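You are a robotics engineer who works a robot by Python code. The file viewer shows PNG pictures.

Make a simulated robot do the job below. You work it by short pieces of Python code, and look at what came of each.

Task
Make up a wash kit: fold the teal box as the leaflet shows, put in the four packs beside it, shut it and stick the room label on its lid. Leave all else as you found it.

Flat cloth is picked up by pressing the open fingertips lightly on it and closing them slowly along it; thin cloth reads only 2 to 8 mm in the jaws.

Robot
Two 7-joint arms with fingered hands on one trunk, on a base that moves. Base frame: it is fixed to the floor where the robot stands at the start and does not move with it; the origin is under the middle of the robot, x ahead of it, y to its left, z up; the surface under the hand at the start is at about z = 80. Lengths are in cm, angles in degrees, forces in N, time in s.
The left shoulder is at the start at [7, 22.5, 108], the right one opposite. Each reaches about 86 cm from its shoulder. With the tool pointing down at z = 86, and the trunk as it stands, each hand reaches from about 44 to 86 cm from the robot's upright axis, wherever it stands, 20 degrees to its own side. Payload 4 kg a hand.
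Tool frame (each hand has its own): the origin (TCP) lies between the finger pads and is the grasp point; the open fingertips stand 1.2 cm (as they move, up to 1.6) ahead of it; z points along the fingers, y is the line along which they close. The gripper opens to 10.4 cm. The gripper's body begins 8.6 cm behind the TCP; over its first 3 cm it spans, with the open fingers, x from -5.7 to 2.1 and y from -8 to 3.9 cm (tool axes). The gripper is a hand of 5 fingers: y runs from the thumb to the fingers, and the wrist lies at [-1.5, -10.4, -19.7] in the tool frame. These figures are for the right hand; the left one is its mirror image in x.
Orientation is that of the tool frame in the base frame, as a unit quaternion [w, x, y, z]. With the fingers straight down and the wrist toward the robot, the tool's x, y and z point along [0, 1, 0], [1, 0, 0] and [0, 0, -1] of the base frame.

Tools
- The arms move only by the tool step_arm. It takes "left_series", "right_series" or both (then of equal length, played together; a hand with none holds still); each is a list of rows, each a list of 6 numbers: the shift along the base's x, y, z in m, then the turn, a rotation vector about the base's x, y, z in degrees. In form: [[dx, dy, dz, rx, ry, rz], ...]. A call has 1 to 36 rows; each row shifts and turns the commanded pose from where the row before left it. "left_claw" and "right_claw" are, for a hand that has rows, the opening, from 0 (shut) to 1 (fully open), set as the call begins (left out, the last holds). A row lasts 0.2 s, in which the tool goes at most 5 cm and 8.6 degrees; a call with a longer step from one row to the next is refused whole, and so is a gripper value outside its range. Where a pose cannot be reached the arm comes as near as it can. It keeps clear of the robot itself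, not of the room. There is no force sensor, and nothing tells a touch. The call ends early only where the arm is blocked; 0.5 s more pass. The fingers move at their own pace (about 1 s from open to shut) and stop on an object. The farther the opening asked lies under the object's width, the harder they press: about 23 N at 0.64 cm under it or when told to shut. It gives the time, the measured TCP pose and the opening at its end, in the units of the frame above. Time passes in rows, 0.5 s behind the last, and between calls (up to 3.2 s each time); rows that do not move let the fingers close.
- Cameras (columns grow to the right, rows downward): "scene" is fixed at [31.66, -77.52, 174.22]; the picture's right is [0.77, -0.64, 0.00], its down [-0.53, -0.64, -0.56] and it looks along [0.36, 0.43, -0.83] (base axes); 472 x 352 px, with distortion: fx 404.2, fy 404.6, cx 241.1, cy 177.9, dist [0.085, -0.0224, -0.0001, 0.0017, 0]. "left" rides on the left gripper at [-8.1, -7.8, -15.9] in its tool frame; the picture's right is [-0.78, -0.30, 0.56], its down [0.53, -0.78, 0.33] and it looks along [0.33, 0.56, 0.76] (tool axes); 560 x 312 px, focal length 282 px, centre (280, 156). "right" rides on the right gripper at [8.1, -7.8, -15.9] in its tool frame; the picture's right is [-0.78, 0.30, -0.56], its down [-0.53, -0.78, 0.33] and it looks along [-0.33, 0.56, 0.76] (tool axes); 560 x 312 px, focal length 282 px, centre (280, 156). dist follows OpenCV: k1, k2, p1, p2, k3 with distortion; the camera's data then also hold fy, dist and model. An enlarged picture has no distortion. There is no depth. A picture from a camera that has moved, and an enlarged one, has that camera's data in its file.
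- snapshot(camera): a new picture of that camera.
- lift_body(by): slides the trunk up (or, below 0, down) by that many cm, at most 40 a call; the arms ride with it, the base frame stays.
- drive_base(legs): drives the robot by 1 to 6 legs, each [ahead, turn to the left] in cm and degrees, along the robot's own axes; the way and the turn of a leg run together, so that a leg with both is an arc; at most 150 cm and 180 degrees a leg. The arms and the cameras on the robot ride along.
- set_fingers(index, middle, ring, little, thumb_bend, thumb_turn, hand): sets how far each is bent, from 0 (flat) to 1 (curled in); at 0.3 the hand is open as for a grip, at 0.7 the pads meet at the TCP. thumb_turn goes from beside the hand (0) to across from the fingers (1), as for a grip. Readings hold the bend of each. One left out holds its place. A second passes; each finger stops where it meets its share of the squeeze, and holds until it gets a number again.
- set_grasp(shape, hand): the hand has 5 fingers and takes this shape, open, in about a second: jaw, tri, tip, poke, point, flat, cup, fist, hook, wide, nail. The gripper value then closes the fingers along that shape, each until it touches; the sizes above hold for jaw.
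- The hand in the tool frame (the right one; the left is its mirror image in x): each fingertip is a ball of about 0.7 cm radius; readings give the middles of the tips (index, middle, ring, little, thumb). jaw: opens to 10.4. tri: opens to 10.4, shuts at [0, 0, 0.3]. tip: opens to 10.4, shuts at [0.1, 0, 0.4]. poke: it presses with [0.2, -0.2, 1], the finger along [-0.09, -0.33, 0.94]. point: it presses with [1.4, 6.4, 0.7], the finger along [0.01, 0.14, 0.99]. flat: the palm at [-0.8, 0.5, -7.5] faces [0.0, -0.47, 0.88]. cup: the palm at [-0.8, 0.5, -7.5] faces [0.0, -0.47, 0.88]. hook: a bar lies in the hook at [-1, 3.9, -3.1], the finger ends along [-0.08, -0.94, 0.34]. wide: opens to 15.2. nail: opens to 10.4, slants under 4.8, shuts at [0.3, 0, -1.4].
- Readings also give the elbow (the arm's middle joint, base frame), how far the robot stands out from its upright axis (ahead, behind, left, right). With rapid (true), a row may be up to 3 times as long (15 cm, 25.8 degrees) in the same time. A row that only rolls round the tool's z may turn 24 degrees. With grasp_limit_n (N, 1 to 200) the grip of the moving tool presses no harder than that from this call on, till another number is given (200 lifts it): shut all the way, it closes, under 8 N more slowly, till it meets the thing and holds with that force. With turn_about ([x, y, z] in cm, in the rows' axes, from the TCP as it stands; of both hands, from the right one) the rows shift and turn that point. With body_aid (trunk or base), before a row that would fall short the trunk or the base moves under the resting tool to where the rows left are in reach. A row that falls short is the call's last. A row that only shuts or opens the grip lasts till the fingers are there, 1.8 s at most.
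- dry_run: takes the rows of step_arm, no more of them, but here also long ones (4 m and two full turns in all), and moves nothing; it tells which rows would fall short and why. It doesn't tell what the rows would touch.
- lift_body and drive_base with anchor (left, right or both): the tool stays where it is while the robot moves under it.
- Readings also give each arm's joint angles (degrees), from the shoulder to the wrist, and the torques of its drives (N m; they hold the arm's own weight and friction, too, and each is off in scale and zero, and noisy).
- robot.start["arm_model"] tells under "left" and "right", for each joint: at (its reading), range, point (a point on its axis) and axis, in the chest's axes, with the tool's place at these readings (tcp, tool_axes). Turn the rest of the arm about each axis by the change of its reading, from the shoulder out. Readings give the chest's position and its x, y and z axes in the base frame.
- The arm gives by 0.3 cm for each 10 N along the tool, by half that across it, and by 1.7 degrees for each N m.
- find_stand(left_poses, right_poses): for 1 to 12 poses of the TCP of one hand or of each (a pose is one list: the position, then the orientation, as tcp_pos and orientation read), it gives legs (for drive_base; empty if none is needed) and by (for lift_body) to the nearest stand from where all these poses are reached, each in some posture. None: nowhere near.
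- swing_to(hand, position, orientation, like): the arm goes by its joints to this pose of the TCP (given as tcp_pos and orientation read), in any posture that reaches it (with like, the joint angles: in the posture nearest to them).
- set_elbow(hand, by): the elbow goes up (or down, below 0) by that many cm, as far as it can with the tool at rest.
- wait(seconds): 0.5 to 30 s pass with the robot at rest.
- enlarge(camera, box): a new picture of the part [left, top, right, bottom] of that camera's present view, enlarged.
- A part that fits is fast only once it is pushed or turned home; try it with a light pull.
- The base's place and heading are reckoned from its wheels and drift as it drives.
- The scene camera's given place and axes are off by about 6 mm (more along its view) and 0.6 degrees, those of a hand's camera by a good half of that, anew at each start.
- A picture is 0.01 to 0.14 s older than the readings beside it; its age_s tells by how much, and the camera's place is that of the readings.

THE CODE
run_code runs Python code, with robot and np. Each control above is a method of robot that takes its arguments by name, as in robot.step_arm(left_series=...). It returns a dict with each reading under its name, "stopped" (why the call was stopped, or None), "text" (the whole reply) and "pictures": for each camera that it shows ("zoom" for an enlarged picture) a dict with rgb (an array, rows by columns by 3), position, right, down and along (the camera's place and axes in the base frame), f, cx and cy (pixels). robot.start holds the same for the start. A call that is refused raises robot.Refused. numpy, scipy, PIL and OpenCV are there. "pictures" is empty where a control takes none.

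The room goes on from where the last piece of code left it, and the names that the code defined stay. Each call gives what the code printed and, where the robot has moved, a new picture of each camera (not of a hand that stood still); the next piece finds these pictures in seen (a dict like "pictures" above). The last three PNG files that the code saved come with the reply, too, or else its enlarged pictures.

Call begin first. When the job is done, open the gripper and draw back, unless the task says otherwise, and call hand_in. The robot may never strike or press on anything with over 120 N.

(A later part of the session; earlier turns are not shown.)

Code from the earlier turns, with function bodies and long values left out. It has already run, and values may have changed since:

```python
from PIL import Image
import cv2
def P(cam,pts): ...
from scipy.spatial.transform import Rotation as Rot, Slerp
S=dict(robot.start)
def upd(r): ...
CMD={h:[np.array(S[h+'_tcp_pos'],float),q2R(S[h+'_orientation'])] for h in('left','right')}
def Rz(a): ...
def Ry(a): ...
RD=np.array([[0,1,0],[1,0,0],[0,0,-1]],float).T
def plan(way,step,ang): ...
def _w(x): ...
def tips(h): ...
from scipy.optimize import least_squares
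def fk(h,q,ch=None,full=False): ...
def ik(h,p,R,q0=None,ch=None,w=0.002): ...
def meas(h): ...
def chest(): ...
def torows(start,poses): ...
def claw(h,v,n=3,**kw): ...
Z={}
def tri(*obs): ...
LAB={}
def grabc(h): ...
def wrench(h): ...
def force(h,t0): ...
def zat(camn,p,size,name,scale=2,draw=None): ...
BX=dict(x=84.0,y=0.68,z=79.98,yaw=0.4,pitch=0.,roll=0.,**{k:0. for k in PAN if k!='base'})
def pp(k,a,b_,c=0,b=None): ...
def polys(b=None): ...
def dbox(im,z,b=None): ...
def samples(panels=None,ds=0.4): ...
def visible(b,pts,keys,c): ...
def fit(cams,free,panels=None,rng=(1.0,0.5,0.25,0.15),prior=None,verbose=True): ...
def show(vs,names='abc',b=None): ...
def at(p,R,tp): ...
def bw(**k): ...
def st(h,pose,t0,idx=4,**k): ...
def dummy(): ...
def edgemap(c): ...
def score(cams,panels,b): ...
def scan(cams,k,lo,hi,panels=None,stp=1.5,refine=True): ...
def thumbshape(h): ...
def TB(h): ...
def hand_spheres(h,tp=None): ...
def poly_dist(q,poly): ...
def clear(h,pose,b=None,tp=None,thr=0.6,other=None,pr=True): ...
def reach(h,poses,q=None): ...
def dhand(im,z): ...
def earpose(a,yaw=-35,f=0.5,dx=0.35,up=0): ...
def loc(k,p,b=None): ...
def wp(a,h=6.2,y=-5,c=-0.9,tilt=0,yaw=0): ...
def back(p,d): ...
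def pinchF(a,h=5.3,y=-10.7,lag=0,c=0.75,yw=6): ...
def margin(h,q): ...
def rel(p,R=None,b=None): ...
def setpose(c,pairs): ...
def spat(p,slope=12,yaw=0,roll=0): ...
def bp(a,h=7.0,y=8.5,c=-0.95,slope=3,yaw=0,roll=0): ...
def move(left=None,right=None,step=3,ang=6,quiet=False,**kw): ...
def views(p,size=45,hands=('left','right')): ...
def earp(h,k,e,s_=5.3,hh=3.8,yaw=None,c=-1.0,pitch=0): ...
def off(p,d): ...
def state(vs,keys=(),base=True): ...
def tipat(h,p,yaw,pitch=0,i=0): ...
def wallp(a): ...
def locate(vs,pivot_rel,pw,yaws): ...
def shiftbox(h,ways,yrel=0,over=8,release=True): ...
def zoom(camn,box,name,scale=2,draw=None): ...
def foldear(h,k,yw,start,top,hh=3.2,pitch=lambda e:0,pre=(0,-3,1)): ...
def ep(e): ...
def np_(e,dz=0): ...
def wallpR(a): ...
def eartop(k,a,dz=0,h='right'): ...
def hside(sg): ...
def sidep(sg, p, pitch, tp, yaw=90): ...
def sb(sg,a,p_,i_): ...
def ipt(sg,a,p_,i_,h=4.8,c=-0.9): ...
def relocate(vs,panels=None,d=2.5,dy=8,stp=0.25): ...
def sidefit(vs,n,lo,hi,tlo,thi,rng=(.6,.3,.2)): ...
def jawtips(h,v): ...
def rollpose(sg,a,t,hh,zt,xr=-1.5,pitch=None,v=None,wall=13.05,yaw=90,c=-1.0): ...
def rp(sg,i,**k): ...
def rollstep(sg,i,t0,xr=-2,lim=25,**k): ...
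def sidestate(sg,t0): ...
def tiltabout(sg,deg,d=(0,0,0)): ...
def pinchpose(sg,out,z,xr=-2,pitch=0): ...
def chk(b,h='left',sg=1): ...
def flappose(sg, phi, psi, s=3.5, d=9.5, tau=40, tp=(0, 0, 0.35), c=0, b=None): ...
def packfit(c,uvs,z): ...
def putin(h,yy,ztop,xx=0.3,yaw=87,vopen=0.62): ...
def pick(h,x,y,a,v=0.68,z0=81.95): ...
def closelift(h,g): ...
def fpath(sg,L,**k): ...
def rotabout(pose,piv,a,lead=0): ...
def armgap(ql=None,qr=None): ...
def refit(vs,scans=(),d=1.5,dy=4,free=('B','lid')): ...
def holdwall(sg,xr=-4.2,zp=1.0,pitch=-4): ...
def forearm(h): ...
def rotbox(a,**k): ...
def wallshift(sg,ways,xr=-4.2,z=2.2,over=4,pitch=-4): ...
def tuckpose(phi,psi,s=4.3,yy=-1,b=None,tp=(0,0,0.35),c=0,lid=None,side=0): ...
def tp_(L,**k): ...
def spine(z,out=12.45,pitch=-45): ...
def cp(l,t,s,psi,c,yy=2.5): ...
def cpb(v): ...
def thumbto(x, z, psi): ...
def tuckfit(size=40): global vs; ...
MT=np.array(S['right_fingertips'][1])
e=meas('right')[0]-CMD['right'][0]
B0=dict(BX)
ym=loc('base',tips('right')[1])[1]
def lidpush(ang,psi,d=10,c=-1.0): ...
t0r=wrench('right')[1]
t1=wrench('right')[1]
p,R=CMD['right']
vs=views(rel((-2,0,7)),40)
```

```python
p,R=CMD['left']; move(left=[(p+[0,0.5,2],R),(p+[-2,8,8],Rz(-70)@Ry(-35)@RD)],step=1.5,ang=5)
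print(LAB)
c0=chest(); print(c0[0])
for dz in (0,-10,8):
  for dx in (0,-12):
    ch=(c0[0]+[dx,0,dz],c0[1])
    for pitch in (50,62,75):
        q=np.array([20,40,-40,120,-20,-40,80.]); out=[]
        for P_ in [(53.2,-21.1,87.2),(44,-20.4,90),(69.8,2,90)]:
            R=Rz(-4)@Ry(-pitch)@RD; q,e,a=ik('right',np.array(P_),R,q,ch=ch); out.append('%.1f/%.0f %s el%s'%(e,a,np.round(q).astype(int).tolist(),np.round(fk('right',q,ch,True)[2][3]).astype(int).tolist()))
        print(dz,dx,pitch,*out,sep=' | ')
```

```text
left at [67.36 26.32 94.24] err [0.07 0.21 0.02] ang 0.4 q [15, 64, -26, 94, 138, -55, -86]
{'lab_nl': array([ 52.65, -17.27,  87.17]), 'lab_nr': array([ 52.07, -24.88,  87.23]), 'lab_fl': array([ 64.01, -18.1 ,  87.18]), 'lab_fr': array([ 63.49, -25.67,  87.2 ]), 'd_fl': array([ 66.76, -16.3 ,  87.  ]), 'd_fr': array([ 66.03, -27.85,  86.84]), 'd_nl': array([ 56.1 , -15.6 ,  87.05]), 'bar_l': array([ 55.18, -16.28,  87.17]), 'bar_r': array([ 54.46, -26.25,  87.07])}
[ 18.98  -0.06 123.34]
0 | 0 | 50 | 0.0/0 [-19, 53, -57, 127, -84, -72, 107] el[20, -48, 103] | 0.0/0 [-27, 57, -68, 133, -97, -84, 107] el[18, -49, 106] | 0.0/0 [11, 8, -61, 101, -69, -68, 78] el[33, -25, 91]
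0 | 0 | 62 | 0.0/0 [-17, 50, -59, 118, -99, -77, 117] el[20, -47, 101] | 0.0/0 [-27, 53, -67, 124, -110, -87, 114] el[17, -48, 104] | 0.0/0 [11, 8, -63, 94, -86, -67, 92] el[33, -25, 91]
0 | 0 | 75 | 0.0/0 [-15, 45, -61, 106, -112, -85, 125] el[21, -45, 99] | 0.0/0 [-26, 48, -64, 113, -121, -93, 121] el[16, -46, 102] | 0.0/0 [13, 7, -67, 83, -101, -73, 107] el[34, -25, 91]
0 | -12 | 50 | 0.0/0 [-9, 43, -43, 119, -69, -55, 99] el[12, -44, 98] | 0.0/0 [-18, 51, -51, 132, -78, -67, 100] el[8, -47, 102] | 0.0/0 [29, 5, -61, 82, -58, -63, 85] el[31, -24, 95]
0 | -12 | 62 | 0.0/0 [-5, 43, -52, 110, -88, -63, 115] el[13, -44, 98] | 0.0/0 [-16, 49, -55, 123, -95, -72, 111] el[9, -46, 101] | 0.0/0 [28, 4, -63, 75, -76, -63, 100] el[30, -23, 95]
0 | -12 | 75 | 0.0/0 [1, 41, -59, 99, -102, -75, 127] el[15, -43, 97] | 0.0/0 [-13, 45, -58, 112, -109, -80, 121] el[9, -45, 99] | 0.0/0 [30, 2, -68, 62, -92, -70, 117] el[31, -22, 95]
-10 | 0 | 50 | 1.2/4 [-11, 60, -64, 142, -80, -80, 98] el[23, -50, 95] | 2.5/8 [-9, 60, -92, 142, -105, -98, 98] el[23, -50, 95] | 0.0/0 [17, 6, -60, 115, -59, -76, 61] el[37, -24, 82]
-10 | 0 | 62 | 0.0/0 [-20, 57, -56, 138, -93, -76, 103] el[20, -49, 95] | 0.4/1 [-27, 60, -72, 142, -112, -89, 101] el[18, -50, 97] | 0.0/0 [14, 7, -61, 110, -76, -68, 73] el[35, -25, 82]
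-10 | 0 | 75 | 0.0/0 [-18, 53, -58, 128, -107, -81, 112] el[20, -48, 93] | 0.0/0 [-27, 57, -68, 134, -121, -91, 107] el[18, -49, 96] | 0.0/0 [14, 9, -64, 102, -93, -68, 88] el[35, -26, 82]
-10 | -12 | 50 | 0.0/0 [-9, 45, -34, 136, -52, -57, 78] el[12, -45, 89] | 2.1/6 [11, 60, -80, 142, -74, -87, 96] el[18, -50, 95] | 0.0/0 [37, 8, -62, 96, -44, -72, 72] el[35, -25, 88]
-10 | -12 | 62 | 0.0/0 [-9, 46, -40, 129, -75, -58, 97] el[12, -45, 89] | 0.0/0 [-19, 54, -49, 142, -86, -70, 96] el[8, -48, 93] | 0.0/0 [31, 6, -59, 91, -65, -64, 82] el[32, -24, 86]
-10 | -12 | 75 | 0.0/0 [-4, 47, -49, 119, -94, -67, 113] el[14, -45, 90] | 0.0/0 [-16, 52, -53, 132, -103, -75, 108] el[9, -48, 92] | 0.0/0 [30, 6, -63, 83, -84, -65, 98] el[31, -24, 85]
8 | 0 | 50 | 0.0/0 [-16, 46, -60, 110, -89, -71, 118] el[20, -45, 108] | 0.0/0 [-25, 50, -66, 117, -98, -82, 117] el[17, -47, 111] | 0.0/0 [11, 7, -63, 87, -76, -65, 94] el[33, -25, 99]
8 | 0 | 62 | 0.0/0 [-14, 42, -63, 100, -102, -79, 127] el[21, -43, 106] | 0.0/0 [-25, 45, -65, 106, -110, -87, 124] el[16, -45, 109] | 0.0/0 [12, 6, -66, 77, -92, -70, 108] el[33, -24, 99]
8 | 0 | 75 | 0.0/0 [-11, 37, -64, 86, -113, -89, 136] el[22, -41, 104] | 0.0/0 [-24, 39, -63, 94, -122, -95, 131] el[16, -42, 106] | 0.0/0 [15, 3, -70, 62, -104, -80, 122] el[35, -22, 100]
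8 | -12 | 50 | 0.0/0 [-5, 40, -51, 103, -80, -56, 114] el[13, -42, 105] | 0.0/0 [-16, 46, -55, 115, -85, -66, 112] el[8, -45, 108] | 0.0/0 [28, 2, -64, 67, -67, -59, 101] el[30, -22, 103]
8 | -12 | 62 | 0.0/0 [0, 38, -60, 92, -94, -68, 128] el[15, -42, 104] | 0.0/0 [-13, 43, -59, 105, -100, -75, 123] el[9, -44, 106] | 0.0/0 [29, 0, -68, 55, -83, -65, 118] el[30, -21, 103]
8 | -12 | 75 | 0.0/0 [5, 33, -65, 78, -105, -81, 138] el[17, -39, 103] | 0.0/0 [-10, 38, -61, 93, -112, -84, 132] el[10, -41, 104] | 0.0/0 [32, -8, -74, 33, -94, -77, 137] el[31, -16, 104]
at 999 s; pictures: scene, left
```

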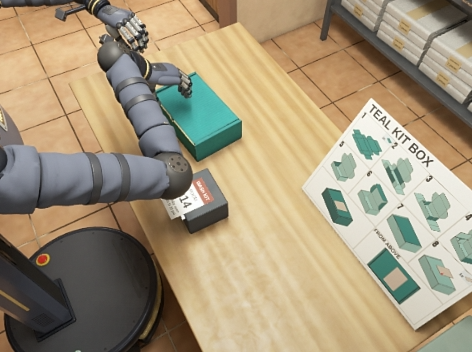

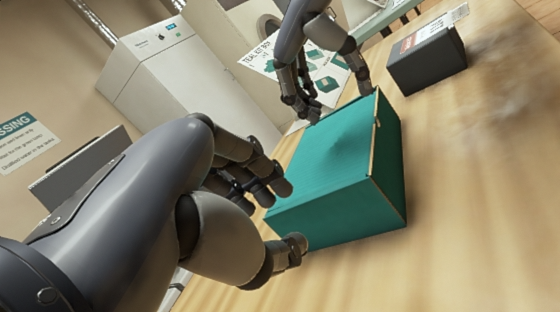

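```python
p,R=CMD['right']
move(right=[(p+[-1,-6,7],R),(np.array([66,-26,103.]),Rz(0)@Ry(-30)@RD),(np.array([62,-38,100.]),Rz(10)@Ry(-45)@RD)],step=3,ang=6); forearm('right')
tg=(np.array([57,-6,91.]),Rz(-80)@Ry(-50)@RD); reach('left',[tg]); clear('left',tg,thr=3)
move(left=[(np.array([60,12,95.]),Rz(-75)@Ry(-45)@RD),tg],step=3,ang=6)
Z['a']=zat('left',(56,-21,86),20,'a.png',2); Z['b']=zat('scene',(57,-21,86),22,'b.png',2)
```

```text
NOTE: right hand out of reach, approached as far as the arm can: row 12 (row 12: joint 4 at its end (1 is at the shoulder); short by 2.0 cm and 2.0 degrees)
elbow [ 38. -52. 115.] wrist [ 49. -23. 116.] axis-to-dispenser 29.0
  ik [  6.  25. -37. 109. 100. -40. -74.] e 0.0 a 0.0 elbow [31. 36. 93.]

left at [57.1  -5.83 90.86] err [ 0.1   0.17 -0.14] ang 0.2 q [16, 35, -52, 109, 116, -27, -83]
at 1005 s; pictures: scene, right, left, a.png, b.png
```

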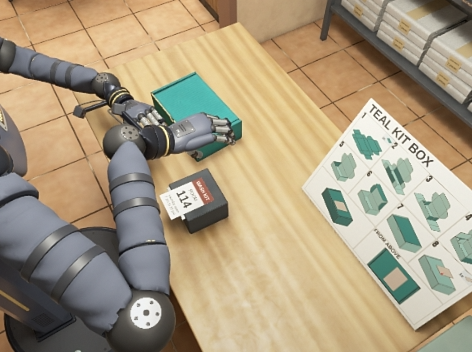

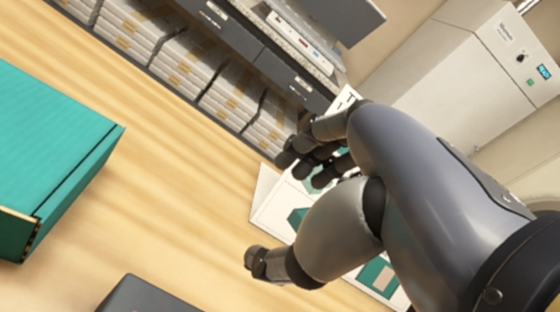

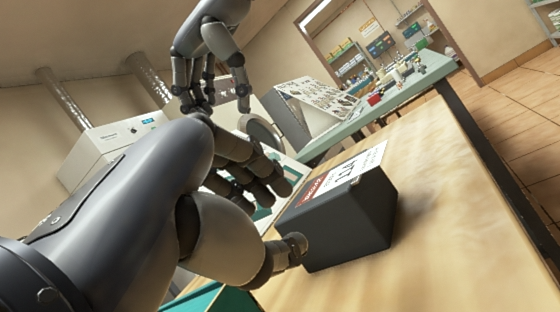

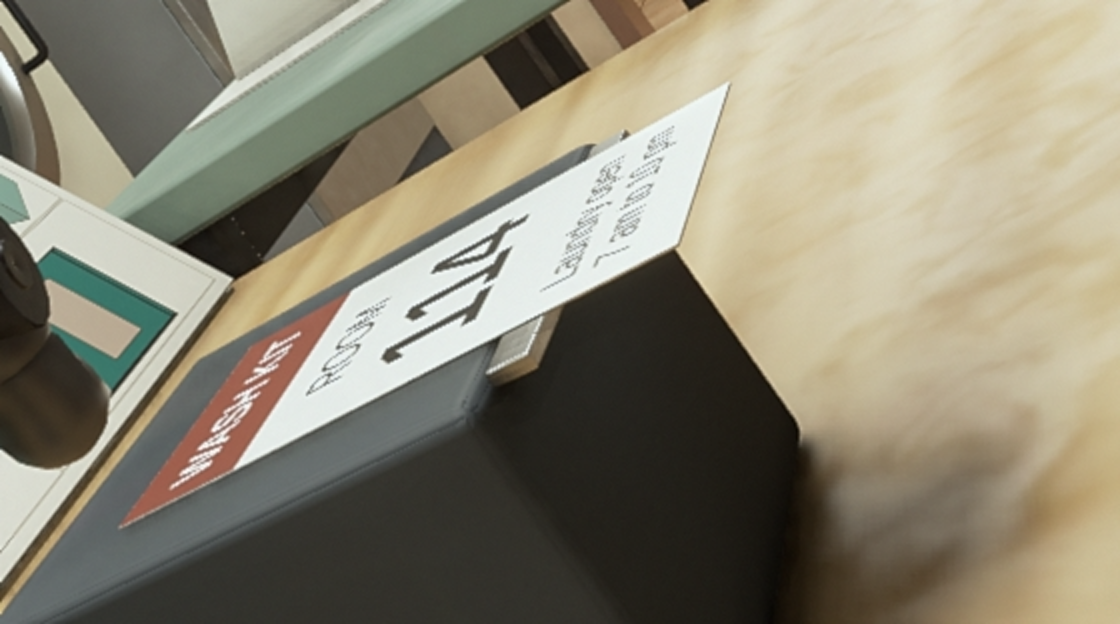

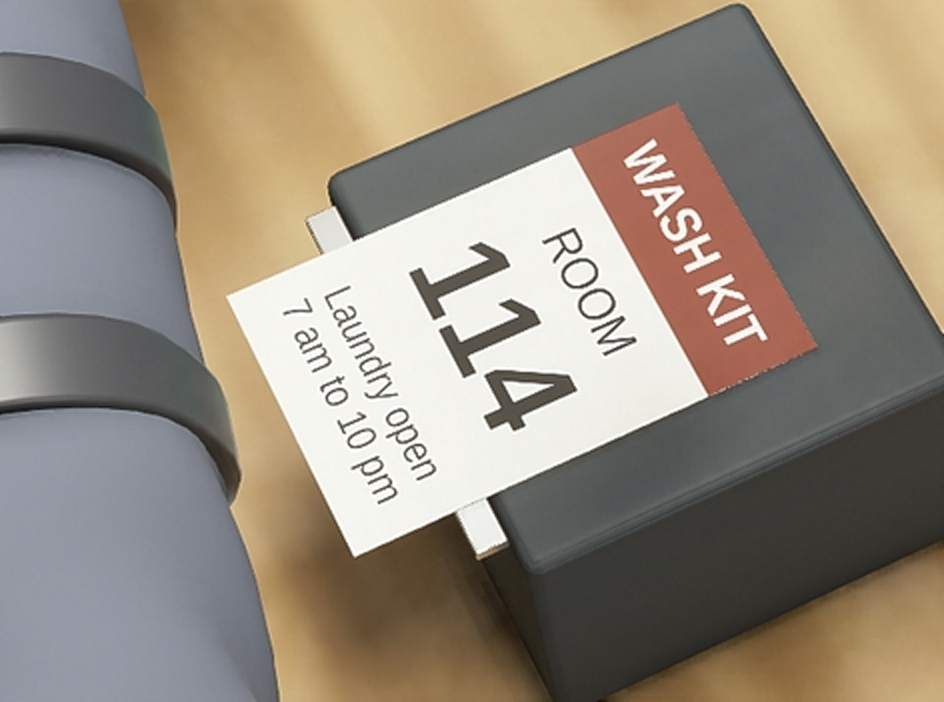

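```python
nl=tri(('a',679,247),('b',227,295)); nr=tri(('a',730,83),('b',356,557)); fl=tri(('a',121,528),('b',679,103)); print(nl,nr,fl)
print(tri(('a',527,356),('b',305,218)))
upd(robot.set_grasp(shape='tri',hand='right')); claw('right',0.3,n=4); print(np.array(S['right_fingertips']))
LN=(nl[0]+nr[0])/2; ld=fl[0]-nl[0]; lyaw=np.degrees(np.arctan2(ld[1],ld[0])); print(LN,lyaw,np.linalg.norm(ld),np.linalg.norm(nl[0]-nr[0]))
def labpose(s,dz,psi,tp=(0,0,0.35)): return at(LN+Rz(lyaw)@np.array([s,0,dz]),Rz(lyaw)@Ry(-psi)@RD,tp)
way=[(np.array([63,-24,98.]),Rz(-2)@Ry(-45)@RD),labpose(-1,7,62),labpose(-3,2.5,70),labpose(-3,0,72)]
reach('right',way)
for p in way: clear('right',p,thr=2)
pl=plan({'right':_w(way)},3,6)
r=robot.dry_run(right_series=torows(CMD['right'],pl['right'])); print(r['text'][:900])
```

```text
(array([ 52.72, -17.22,  87.17]), np.float64(0.03859510030863802)) (array([ 52.18, -24.9 ,  87.18]), np.float64(0.053572787281122386)) (array([ 64.05, -18.17,  87.23]), np.float64(0.029525030746504935))
(array([ 55.2 , -16.23,  87.09]), np.float64(0.04844885959608636))
[[ 0.89  2.15  0.42]
 [-0.85  2.2   0.41]
 [-2.5  -0.76 -5.45]
 [-3.55 -0.81 -6.18]
 [ 0.01 -2.45  0.4 ]]
[ 52.45 -21.06  87.18] -4.808193835738224 11.369058462588939 7.694870242601976
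  ik [  8.  68. -55. 142. -45. -69.  95.] e 0.1 a 0.2 elbow [ 29. -53. 110.]
  ik [-20.  55. -61. 133. -98. -80. 107.] e 0.0 a 0.0 elbow [ 20. -49. 104.]
  ik [ -22.   49.  -61.  117. -111.  -85.  118.] e 0.0 a 0.0 elbow [ 18. -46. 102.]
  ik [ -22.   46.  -61.  110. -114.  -86.  123.] e 0.0 a 0.0 elbow [ 18. -45. 100.]


wrist/table:1.7
wrist/table:-1.6
right hand would fall short: row 1, 2, 3, 4, 5, 6, 7, 8, 9 (row 1: joint 4 at its end (1 is at the shoulder); short by 1.5 cm and 4.0 degrees; another posture of the arm reaches the last pose; with body_aid the robot looks for a place from which the rows are in reach)
right fingertips at the last pose, as now bent (base frame): [[46.8, -26.8, 89.4], [46.4, -28.6, 89.4], [39.7, -28.7, 88.5], [38.7, -29.6, 88.6], [45.2, -27.4, 85.0]]
at 1008 s; pictures: scene, right
```

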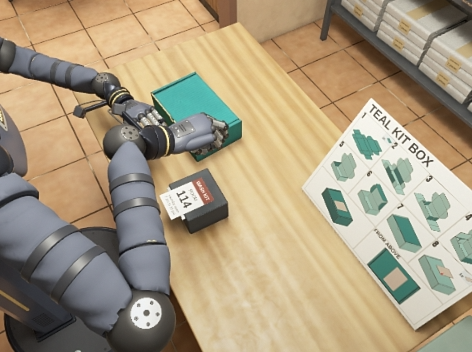

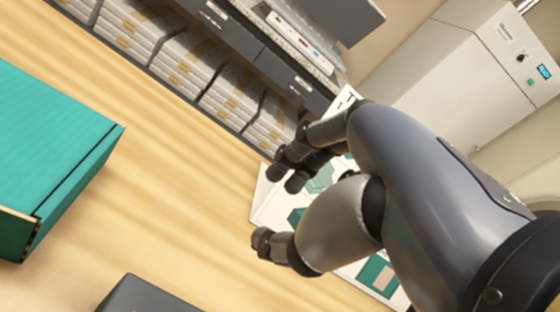

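```python
way=[(np.array([68,-23,98.]),Rz(-2)@Ry(-45)@RD),(np.array([60,-22,95.]),Rz(-4)@Ry(-60)@RD),labpose(-1,6.5,64),labpose(-3,2.5,70),labpose(-3,0,72)]
pl=plan({'right':_w(way)},3,6)
r=robot.dry_run(right_series=torows(CMD['right'],pl['right'])); print(r['text'][:500])
if 'short' not in r['text']:
    move(right=way,step=2.5,ang=5)
    print(tips('right')[[0,1,4]])
Z['a']=zat('left',(52,-21,87),20,'a.png',2); Z['b']=zat('right',(53,-21,87),18,'b.png',2)
```

```text
every row is in reach
right fingertips at the last pose, as now bent (base frame): [[46.8, -26.8, 89.4], [46.4, -28.6, 89.4], [39.7, -28.7, 88.5], [38.8, -29.6, 88.6], [45.2, -27.4, 85.0]]
right at [ 48.86 -21.01  87.67] err [-0.27 -0.24  0.39] ang 0.3 q [0, 50, -88, 111, -104, -102, 118]
[[ 50.   -20.22  89.59]
 [ 49.86 -21.96  89.63]
 [ 48.48 -20.96  85.22]]
at 1013 s; pictures: scene, right, a.png, b.png
```

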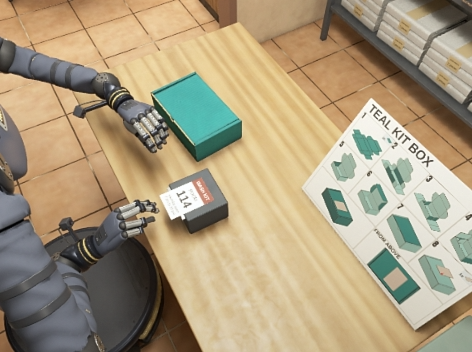

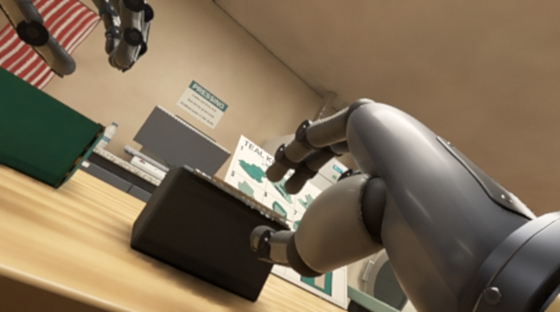

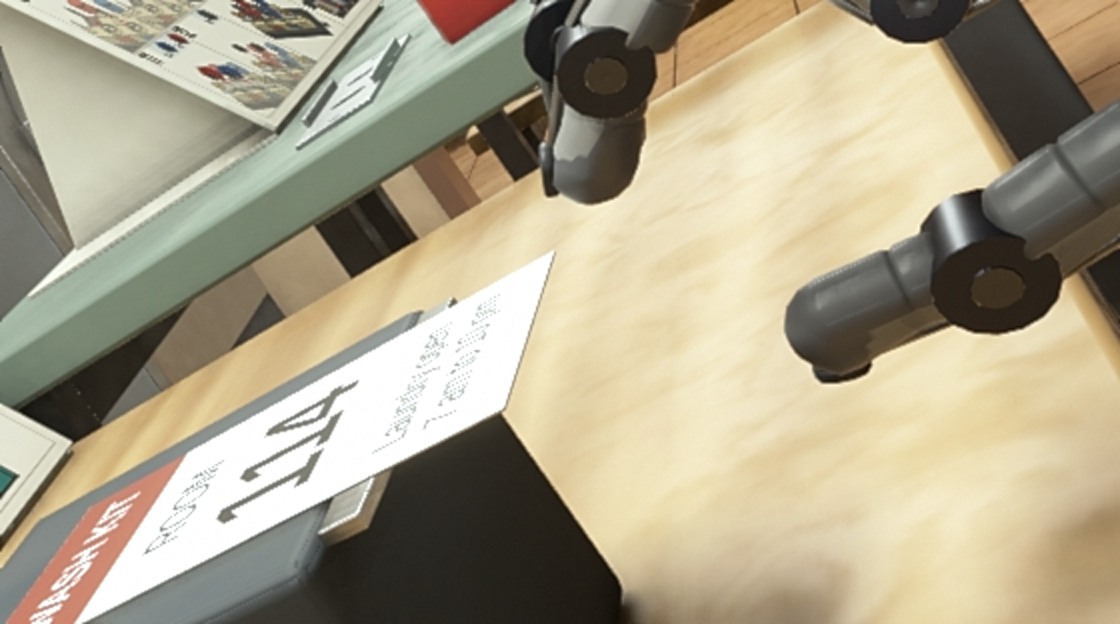

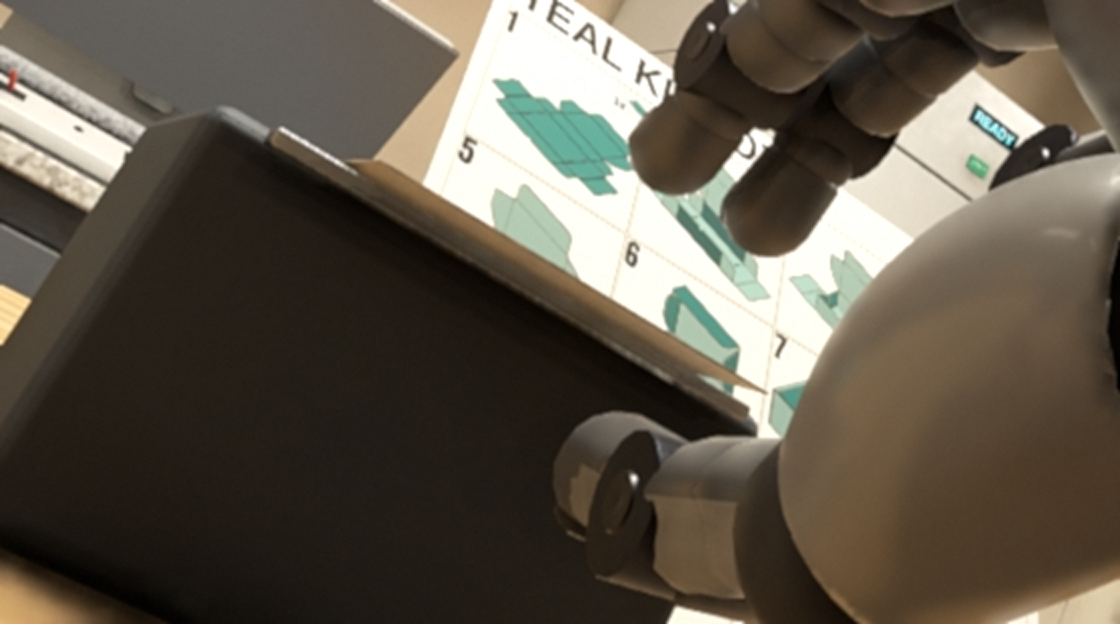

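```python
e=meas('right')[0]-CMD['right'][0]
def lp(s,dz,psi): p=labpose(s,dz,psi); return (p[0]-e,p[1])
claw('right',0.15,n=3)
move(right=[lp(-1,0,73),lp(1.2,0.0,74)],step=0.7,ang=2)
print(tips('right')[[0,1,4]]-LN)
def dots(c,im):
    for t in tips('right')[[0,1,4]]:
        u,v=P(c,t)[0]; cv2.circle(im,(int(u),int(v)),4,(255,0,0),-1)
for cn,n,sz in (('left','a',14),('right','b',12),('scene','c',16)):
    z=zat(cn,(53.5,-21,87.2),sz,n+'.png',2); im=z['rgb'].copy(); dots(z,im); Image.fromarray(im).save(n+'.png'); Z[n]=z
```

```text
right at [ 53.44 -20.95  87.14] err [-0.15 -0.05  0.25] ang 0.4 q [4, 48, -85, 107, -101, -98, 120]
[[ 1.91  0.86  1.25]
 [ 1.66 -0.86  1.3 ]
 [ 0.87  0.07 -1.66]]
at 1016 s; pictures: scene, right, a.png, b.png, c.png
```

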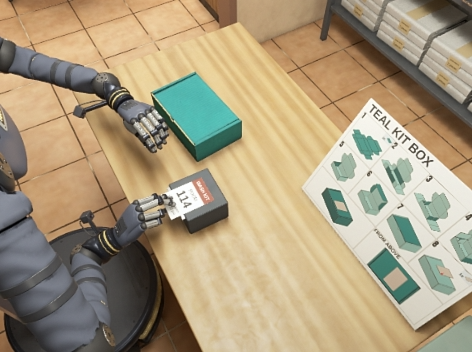

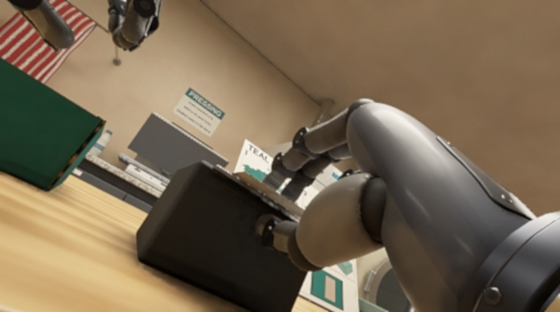

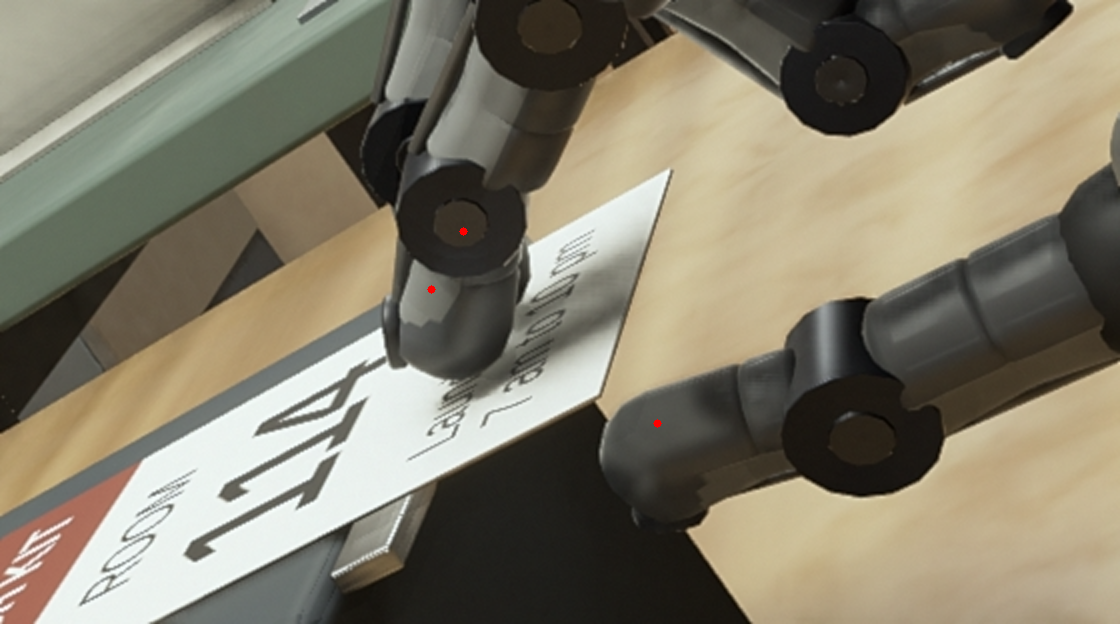

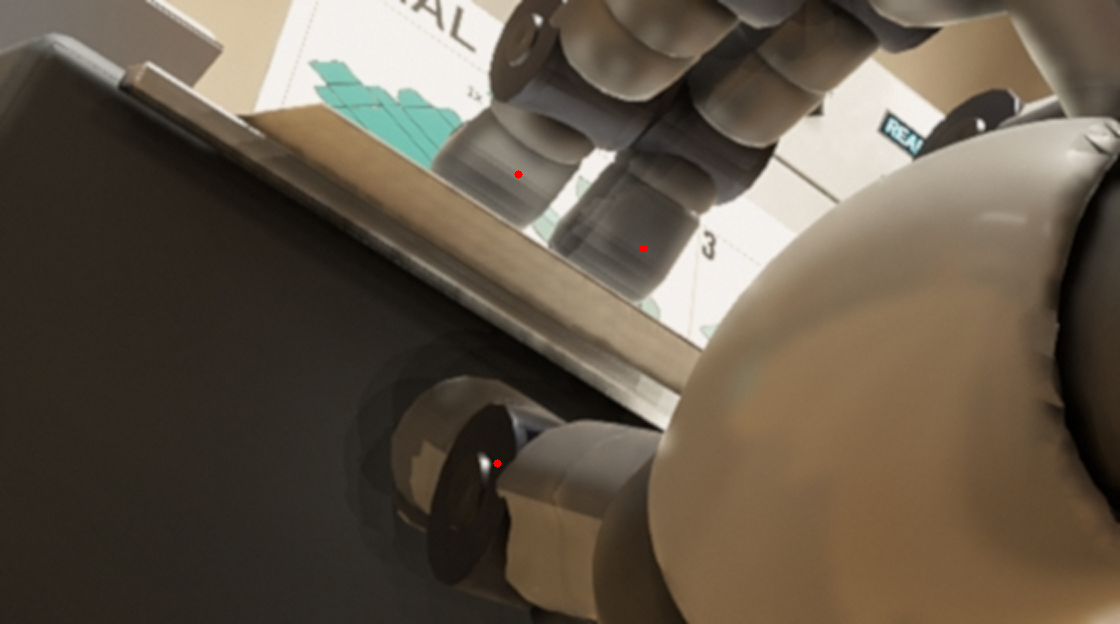

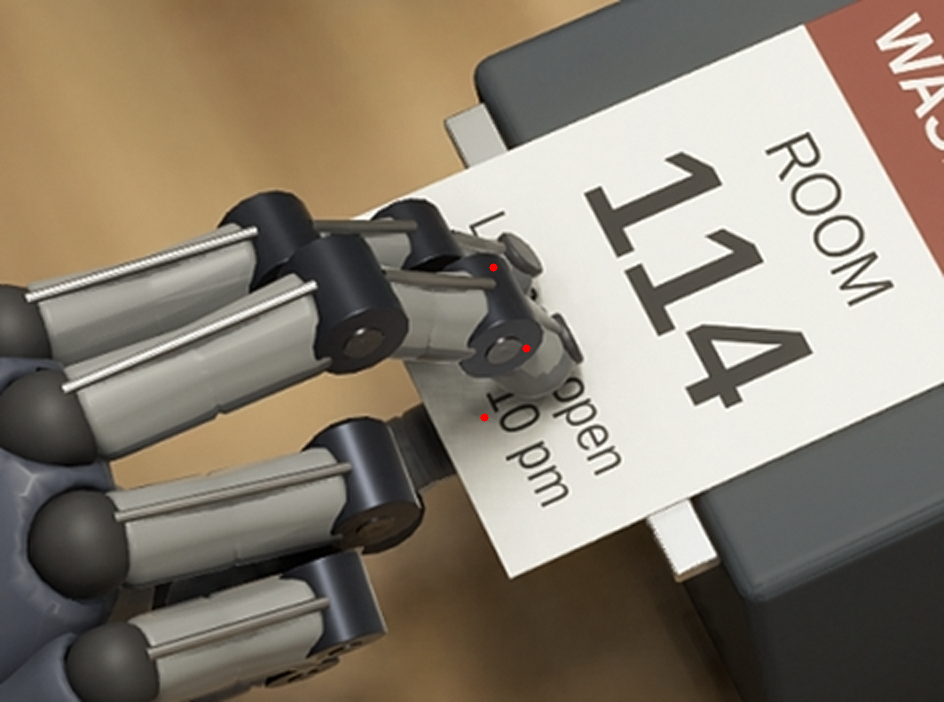

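```python
move(right=lp(1.15,0.55,74),step=0.3,ang=2,quiet=True)
t0r=wrench('right')[1]
claw('right',0,n=5,grasp_limit_n=16); print(S['right_grip_width'],np.round(force('right',t0r),1))
Z['a']=zat('left',(56,-21,87.2),20,'a.png',2)
move(right=lp(1.25,1.6,74),step=0.2,ang=2,quiet=True); print(S['right_grip_width'],np.round(force('right',t0r),1))
Z['b']=zat('left',(56,-21,87.2),20,'b.png',2); Z['c']=zat('scene',(57,-21,86),22,'c.png',2)
```

```text
0.0 [ 2.4 -0.8  3.3]
0.0 [-0.9 -0.   0.3]
at 1020 s; pictures: scene, right, a.png, b.png, c.png
```

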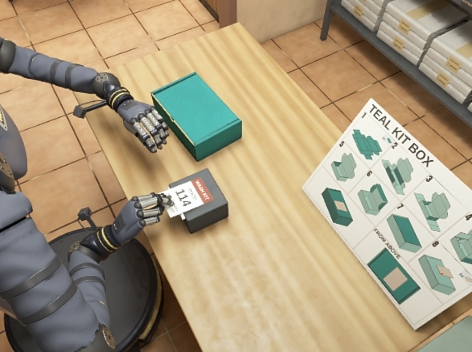

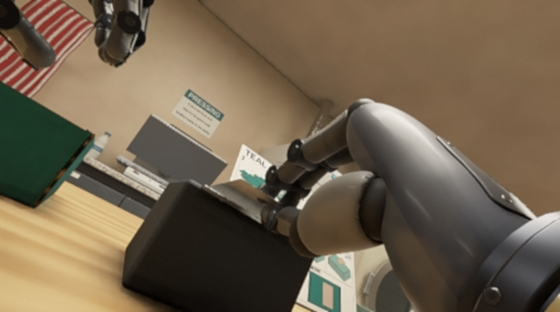

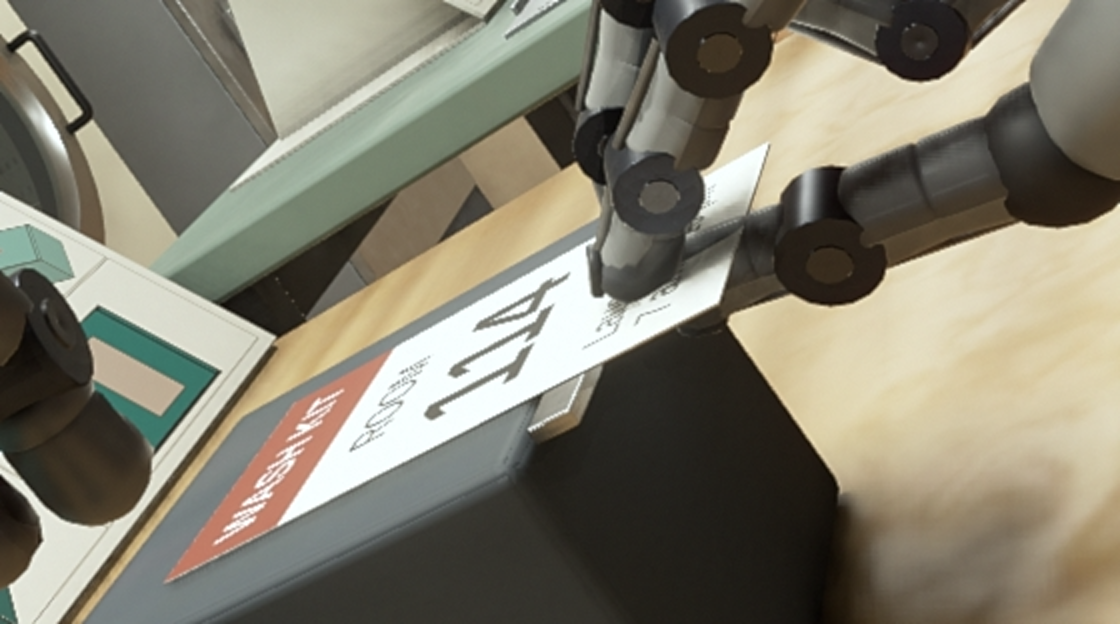

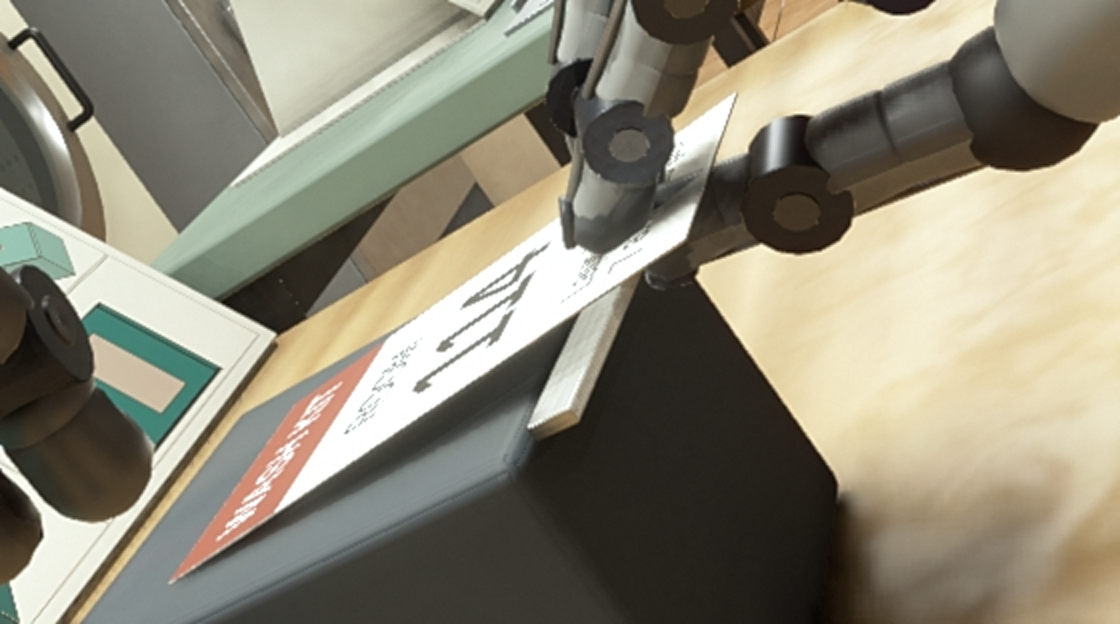

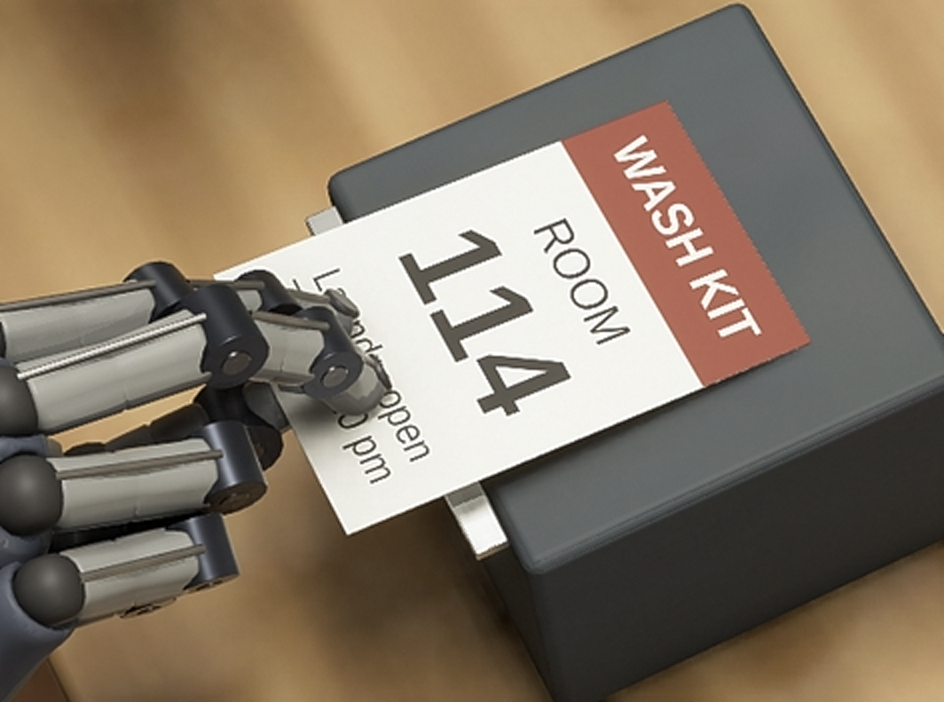

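```python
move(right=[lp(1.4,3,74),lp(1.5,5,74),lp(1.5,7,74)],step=0.4,ang=2); print(S['right_grip_width'],np.array(S['right_fingertips'])[[0,1,4]])
Z['a']=zat('left',(57,-21,92),22,'a.png',2); Z['b']=zat('right',(57,-21,92.5),22,'b.png',2); Z['c']=zat('scene',(57,-21,92),22,'c.png',2)
```

```text
right at [ 53.81 -20.81  94.02] err [-0.07  0.1   0.13] ang 0.3 q [4, 54, -83, 122, -100, -95, 112]
0.0 [[ 0.98  0.36  0.43]
 [-0.77  0.41  0.37]
 [ 0.09 -0.57  0.17]]
at 1023 s; pictures: scene, right, a.png, b.png, c.png
```

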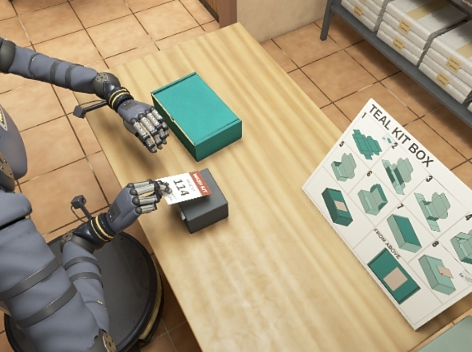

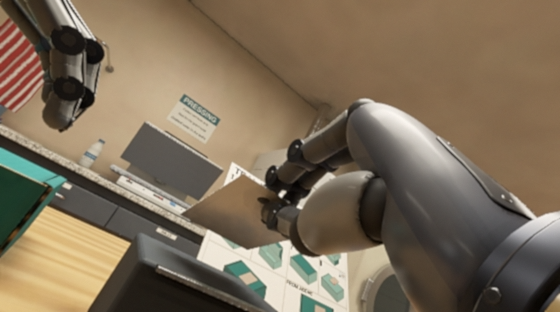

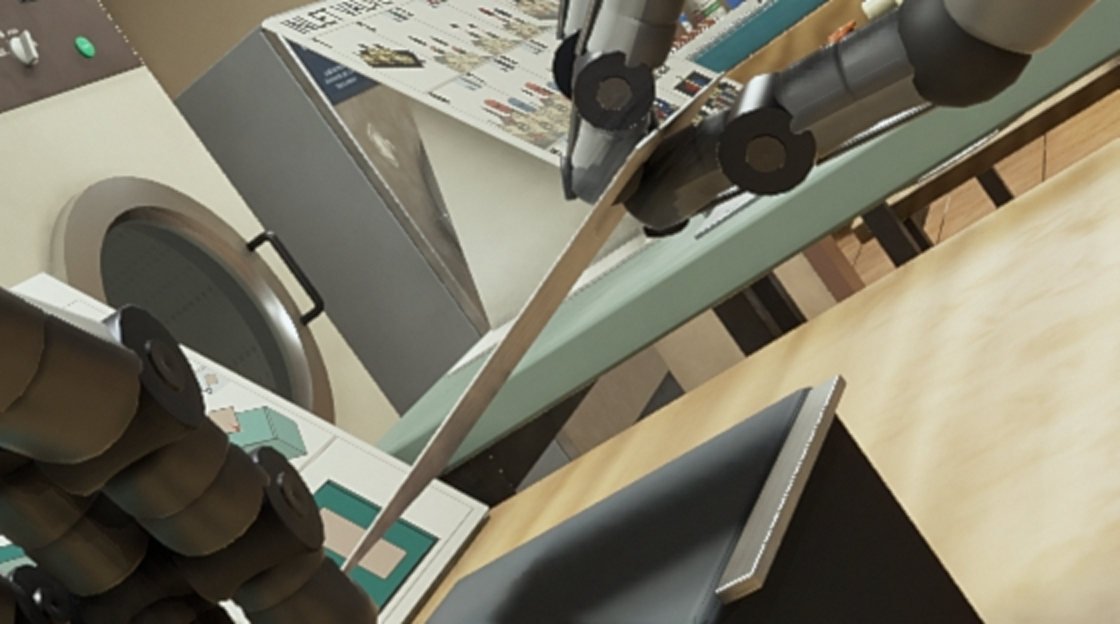

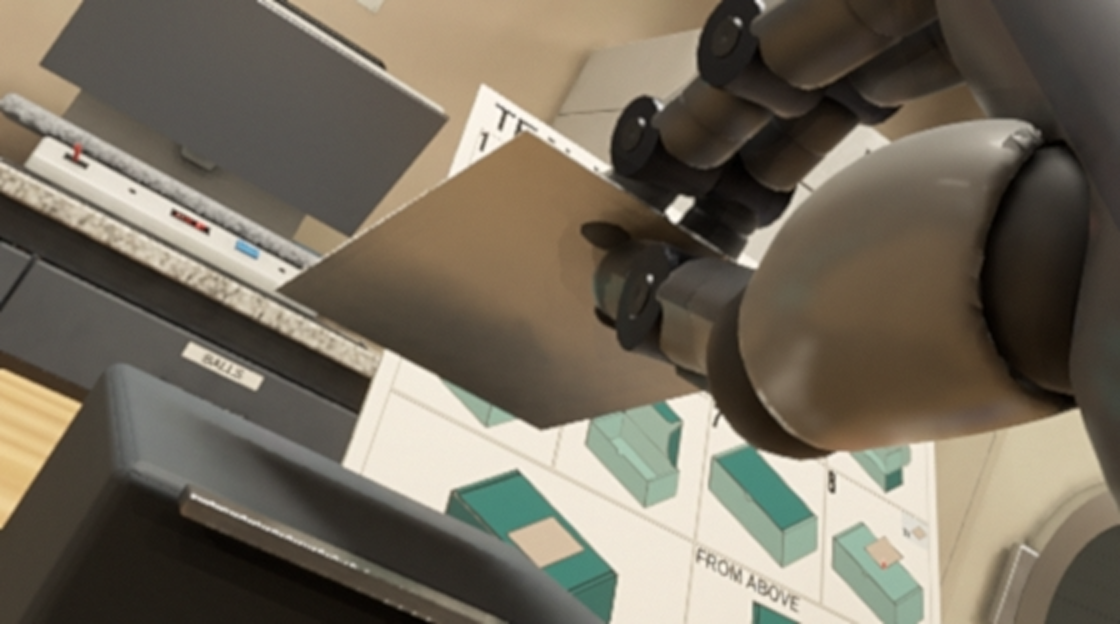

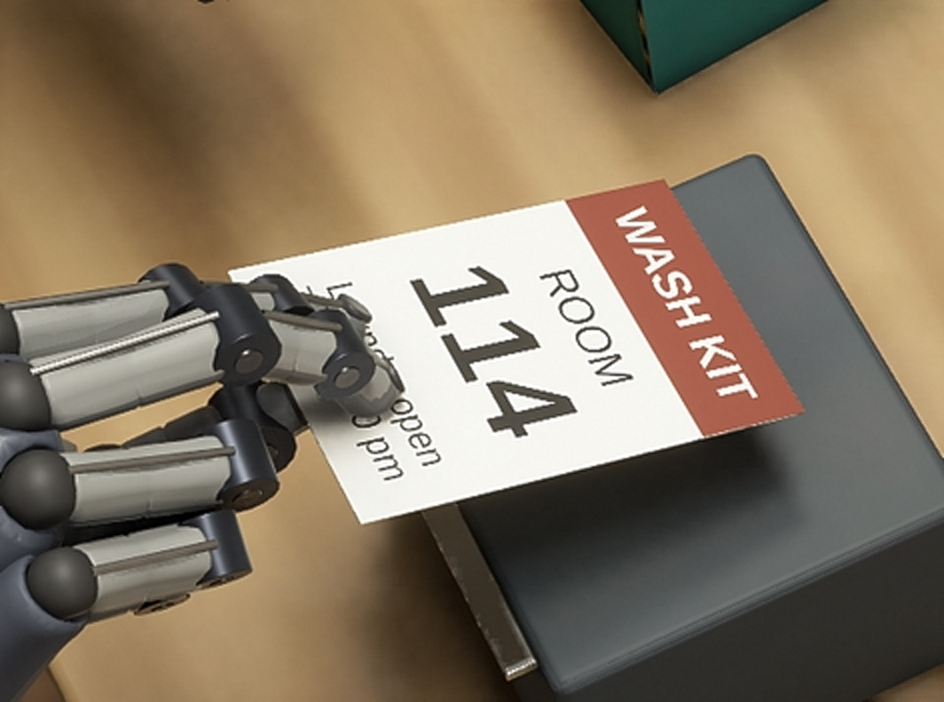

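```python
LC={'nl':(-5.7,3.82,0),'fl':(5.7,3.82,0),'fr':(5.7,-3.82,0),'nr':(-5.7,-3.82,0)}
def labfit(obs,p0,R0):
    def f(v):
        R=Rot.from_rotvec(v[3:]).as_matrix()@R0; o=[]
        for cn,k,u,w_ in obs:
            c=Z[cn]; X=v[:3]+R@np.array(LC[k]); o+=list((P(c,X)[0]-[u,w_])*np.linalg.norm(X-c['position'])/c['f'])
        return o
    s_=least_squares(f,np.r_[p0,0,0,0]); R=Rot.from_rotvec(s_.x[3:]).as_matrix()@R0
    print('label',s_.x[:3],'ypr',np.round(Rot.from_matrix(R).as_euler('ZYX',degrees=True),1),'res %.2f'%np.abs(s_.fun).max()); return s_.x[:3],R
oc=[('c','nl',229,270),('c','fl',665,180),('c','fr',804,413),('c','nr',361,523)]
oa=[('a','nl',640,143),('a','fl',342,572),('a','nr',726,72)]
ob=[('b','nl',527,131),('b','fl',279,290),('b','fr',541,428)]
L1=labfit(oc+oa,np.array([58,-21,92.]),Ry(25)); L2=labfit(oc+oa+ob,*L1)
p,R=meas('right')
for L in (L1,L2): print(R.T@(L[0]-p), np.round(R.T@L[1],2).tolist())
LH=(R.T@(L1[0]-p),R.T@L1[1])
print('pinch on label',L1[1].T@(p+R@np.array([0,0,0.3])-L1[0]))
```

```text
label [ 57.94 -21.49  92.2 ] ypr [-3.5 19.2 -0.4] res 0.57
label [ 57.97 -21.32  92.23] ypr [-2.9 18.8 -0. ] res 0.71
[-0.35 -0.59  4.51] [[0.02, 1.0, 0.02], [-0.05, -0.02, 1.0], [1.0, -0.02, 0.05]]
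[-0.18 -0.56  4.52] [[0.03, 1.0, 0.01], [-0.05, -0.01, 1.0], [1.0, -0.03, 0.05]]
pinch on label [-4.23  0.42  0.36]
at 1023 s; pictures: none, as the robot has not moved
```

```python
O={}
for o in oc+oa+ob: O.setdefault(o[1],[]).append((o[0],o[2],o[3]))
import itertools
for k,v in O.items():
    for a,b_ in itertools.combinations(v,2): print(k,a[0],b_[0],*tri(a,b_))
L=labfit(oc+ob,*L1)
for cn in 'abc':
    im=Z[cn]['rgb'].copy(); C=np.array([L[0]+L[1]@np.array(LC[k]) for k in ('nl','fl','fr','nr')]); uv=P(Z[cn],C).astype(np.int32)
    cv2.polylines(im,[uv],True,(255,0,0),1); Image.fromarray(im).save(cn+'.png')
```

```text
nl c a [ 52.88 -17.17  93.97] 0.02071577664922656
nl c b [ 52.91 -17.13  94.13] 0.11587627494793401
nl a b [ 52.78 -16.96  94.06] 0.09230001477450928
fl c a [ 63.18 -18.32  90.57] 0.3582661834735161
fl c b [ 63.58 -17.84  90.46] 0.1267720382413105
fl a b [ 62.26 -17.41  90.55] 0.016649692002653364
fr c b [ 63.24 -25.27  90.35] 0.23029906968369987
nr c a [ 52.53 -24.74  93.88] 0.04564116569547592
label [ 58.06 -21.27  92.26] ypr [-3.  18.9  0.4] res 0.23
at 1023 s; pictures: a.png, b.png, c.png
```

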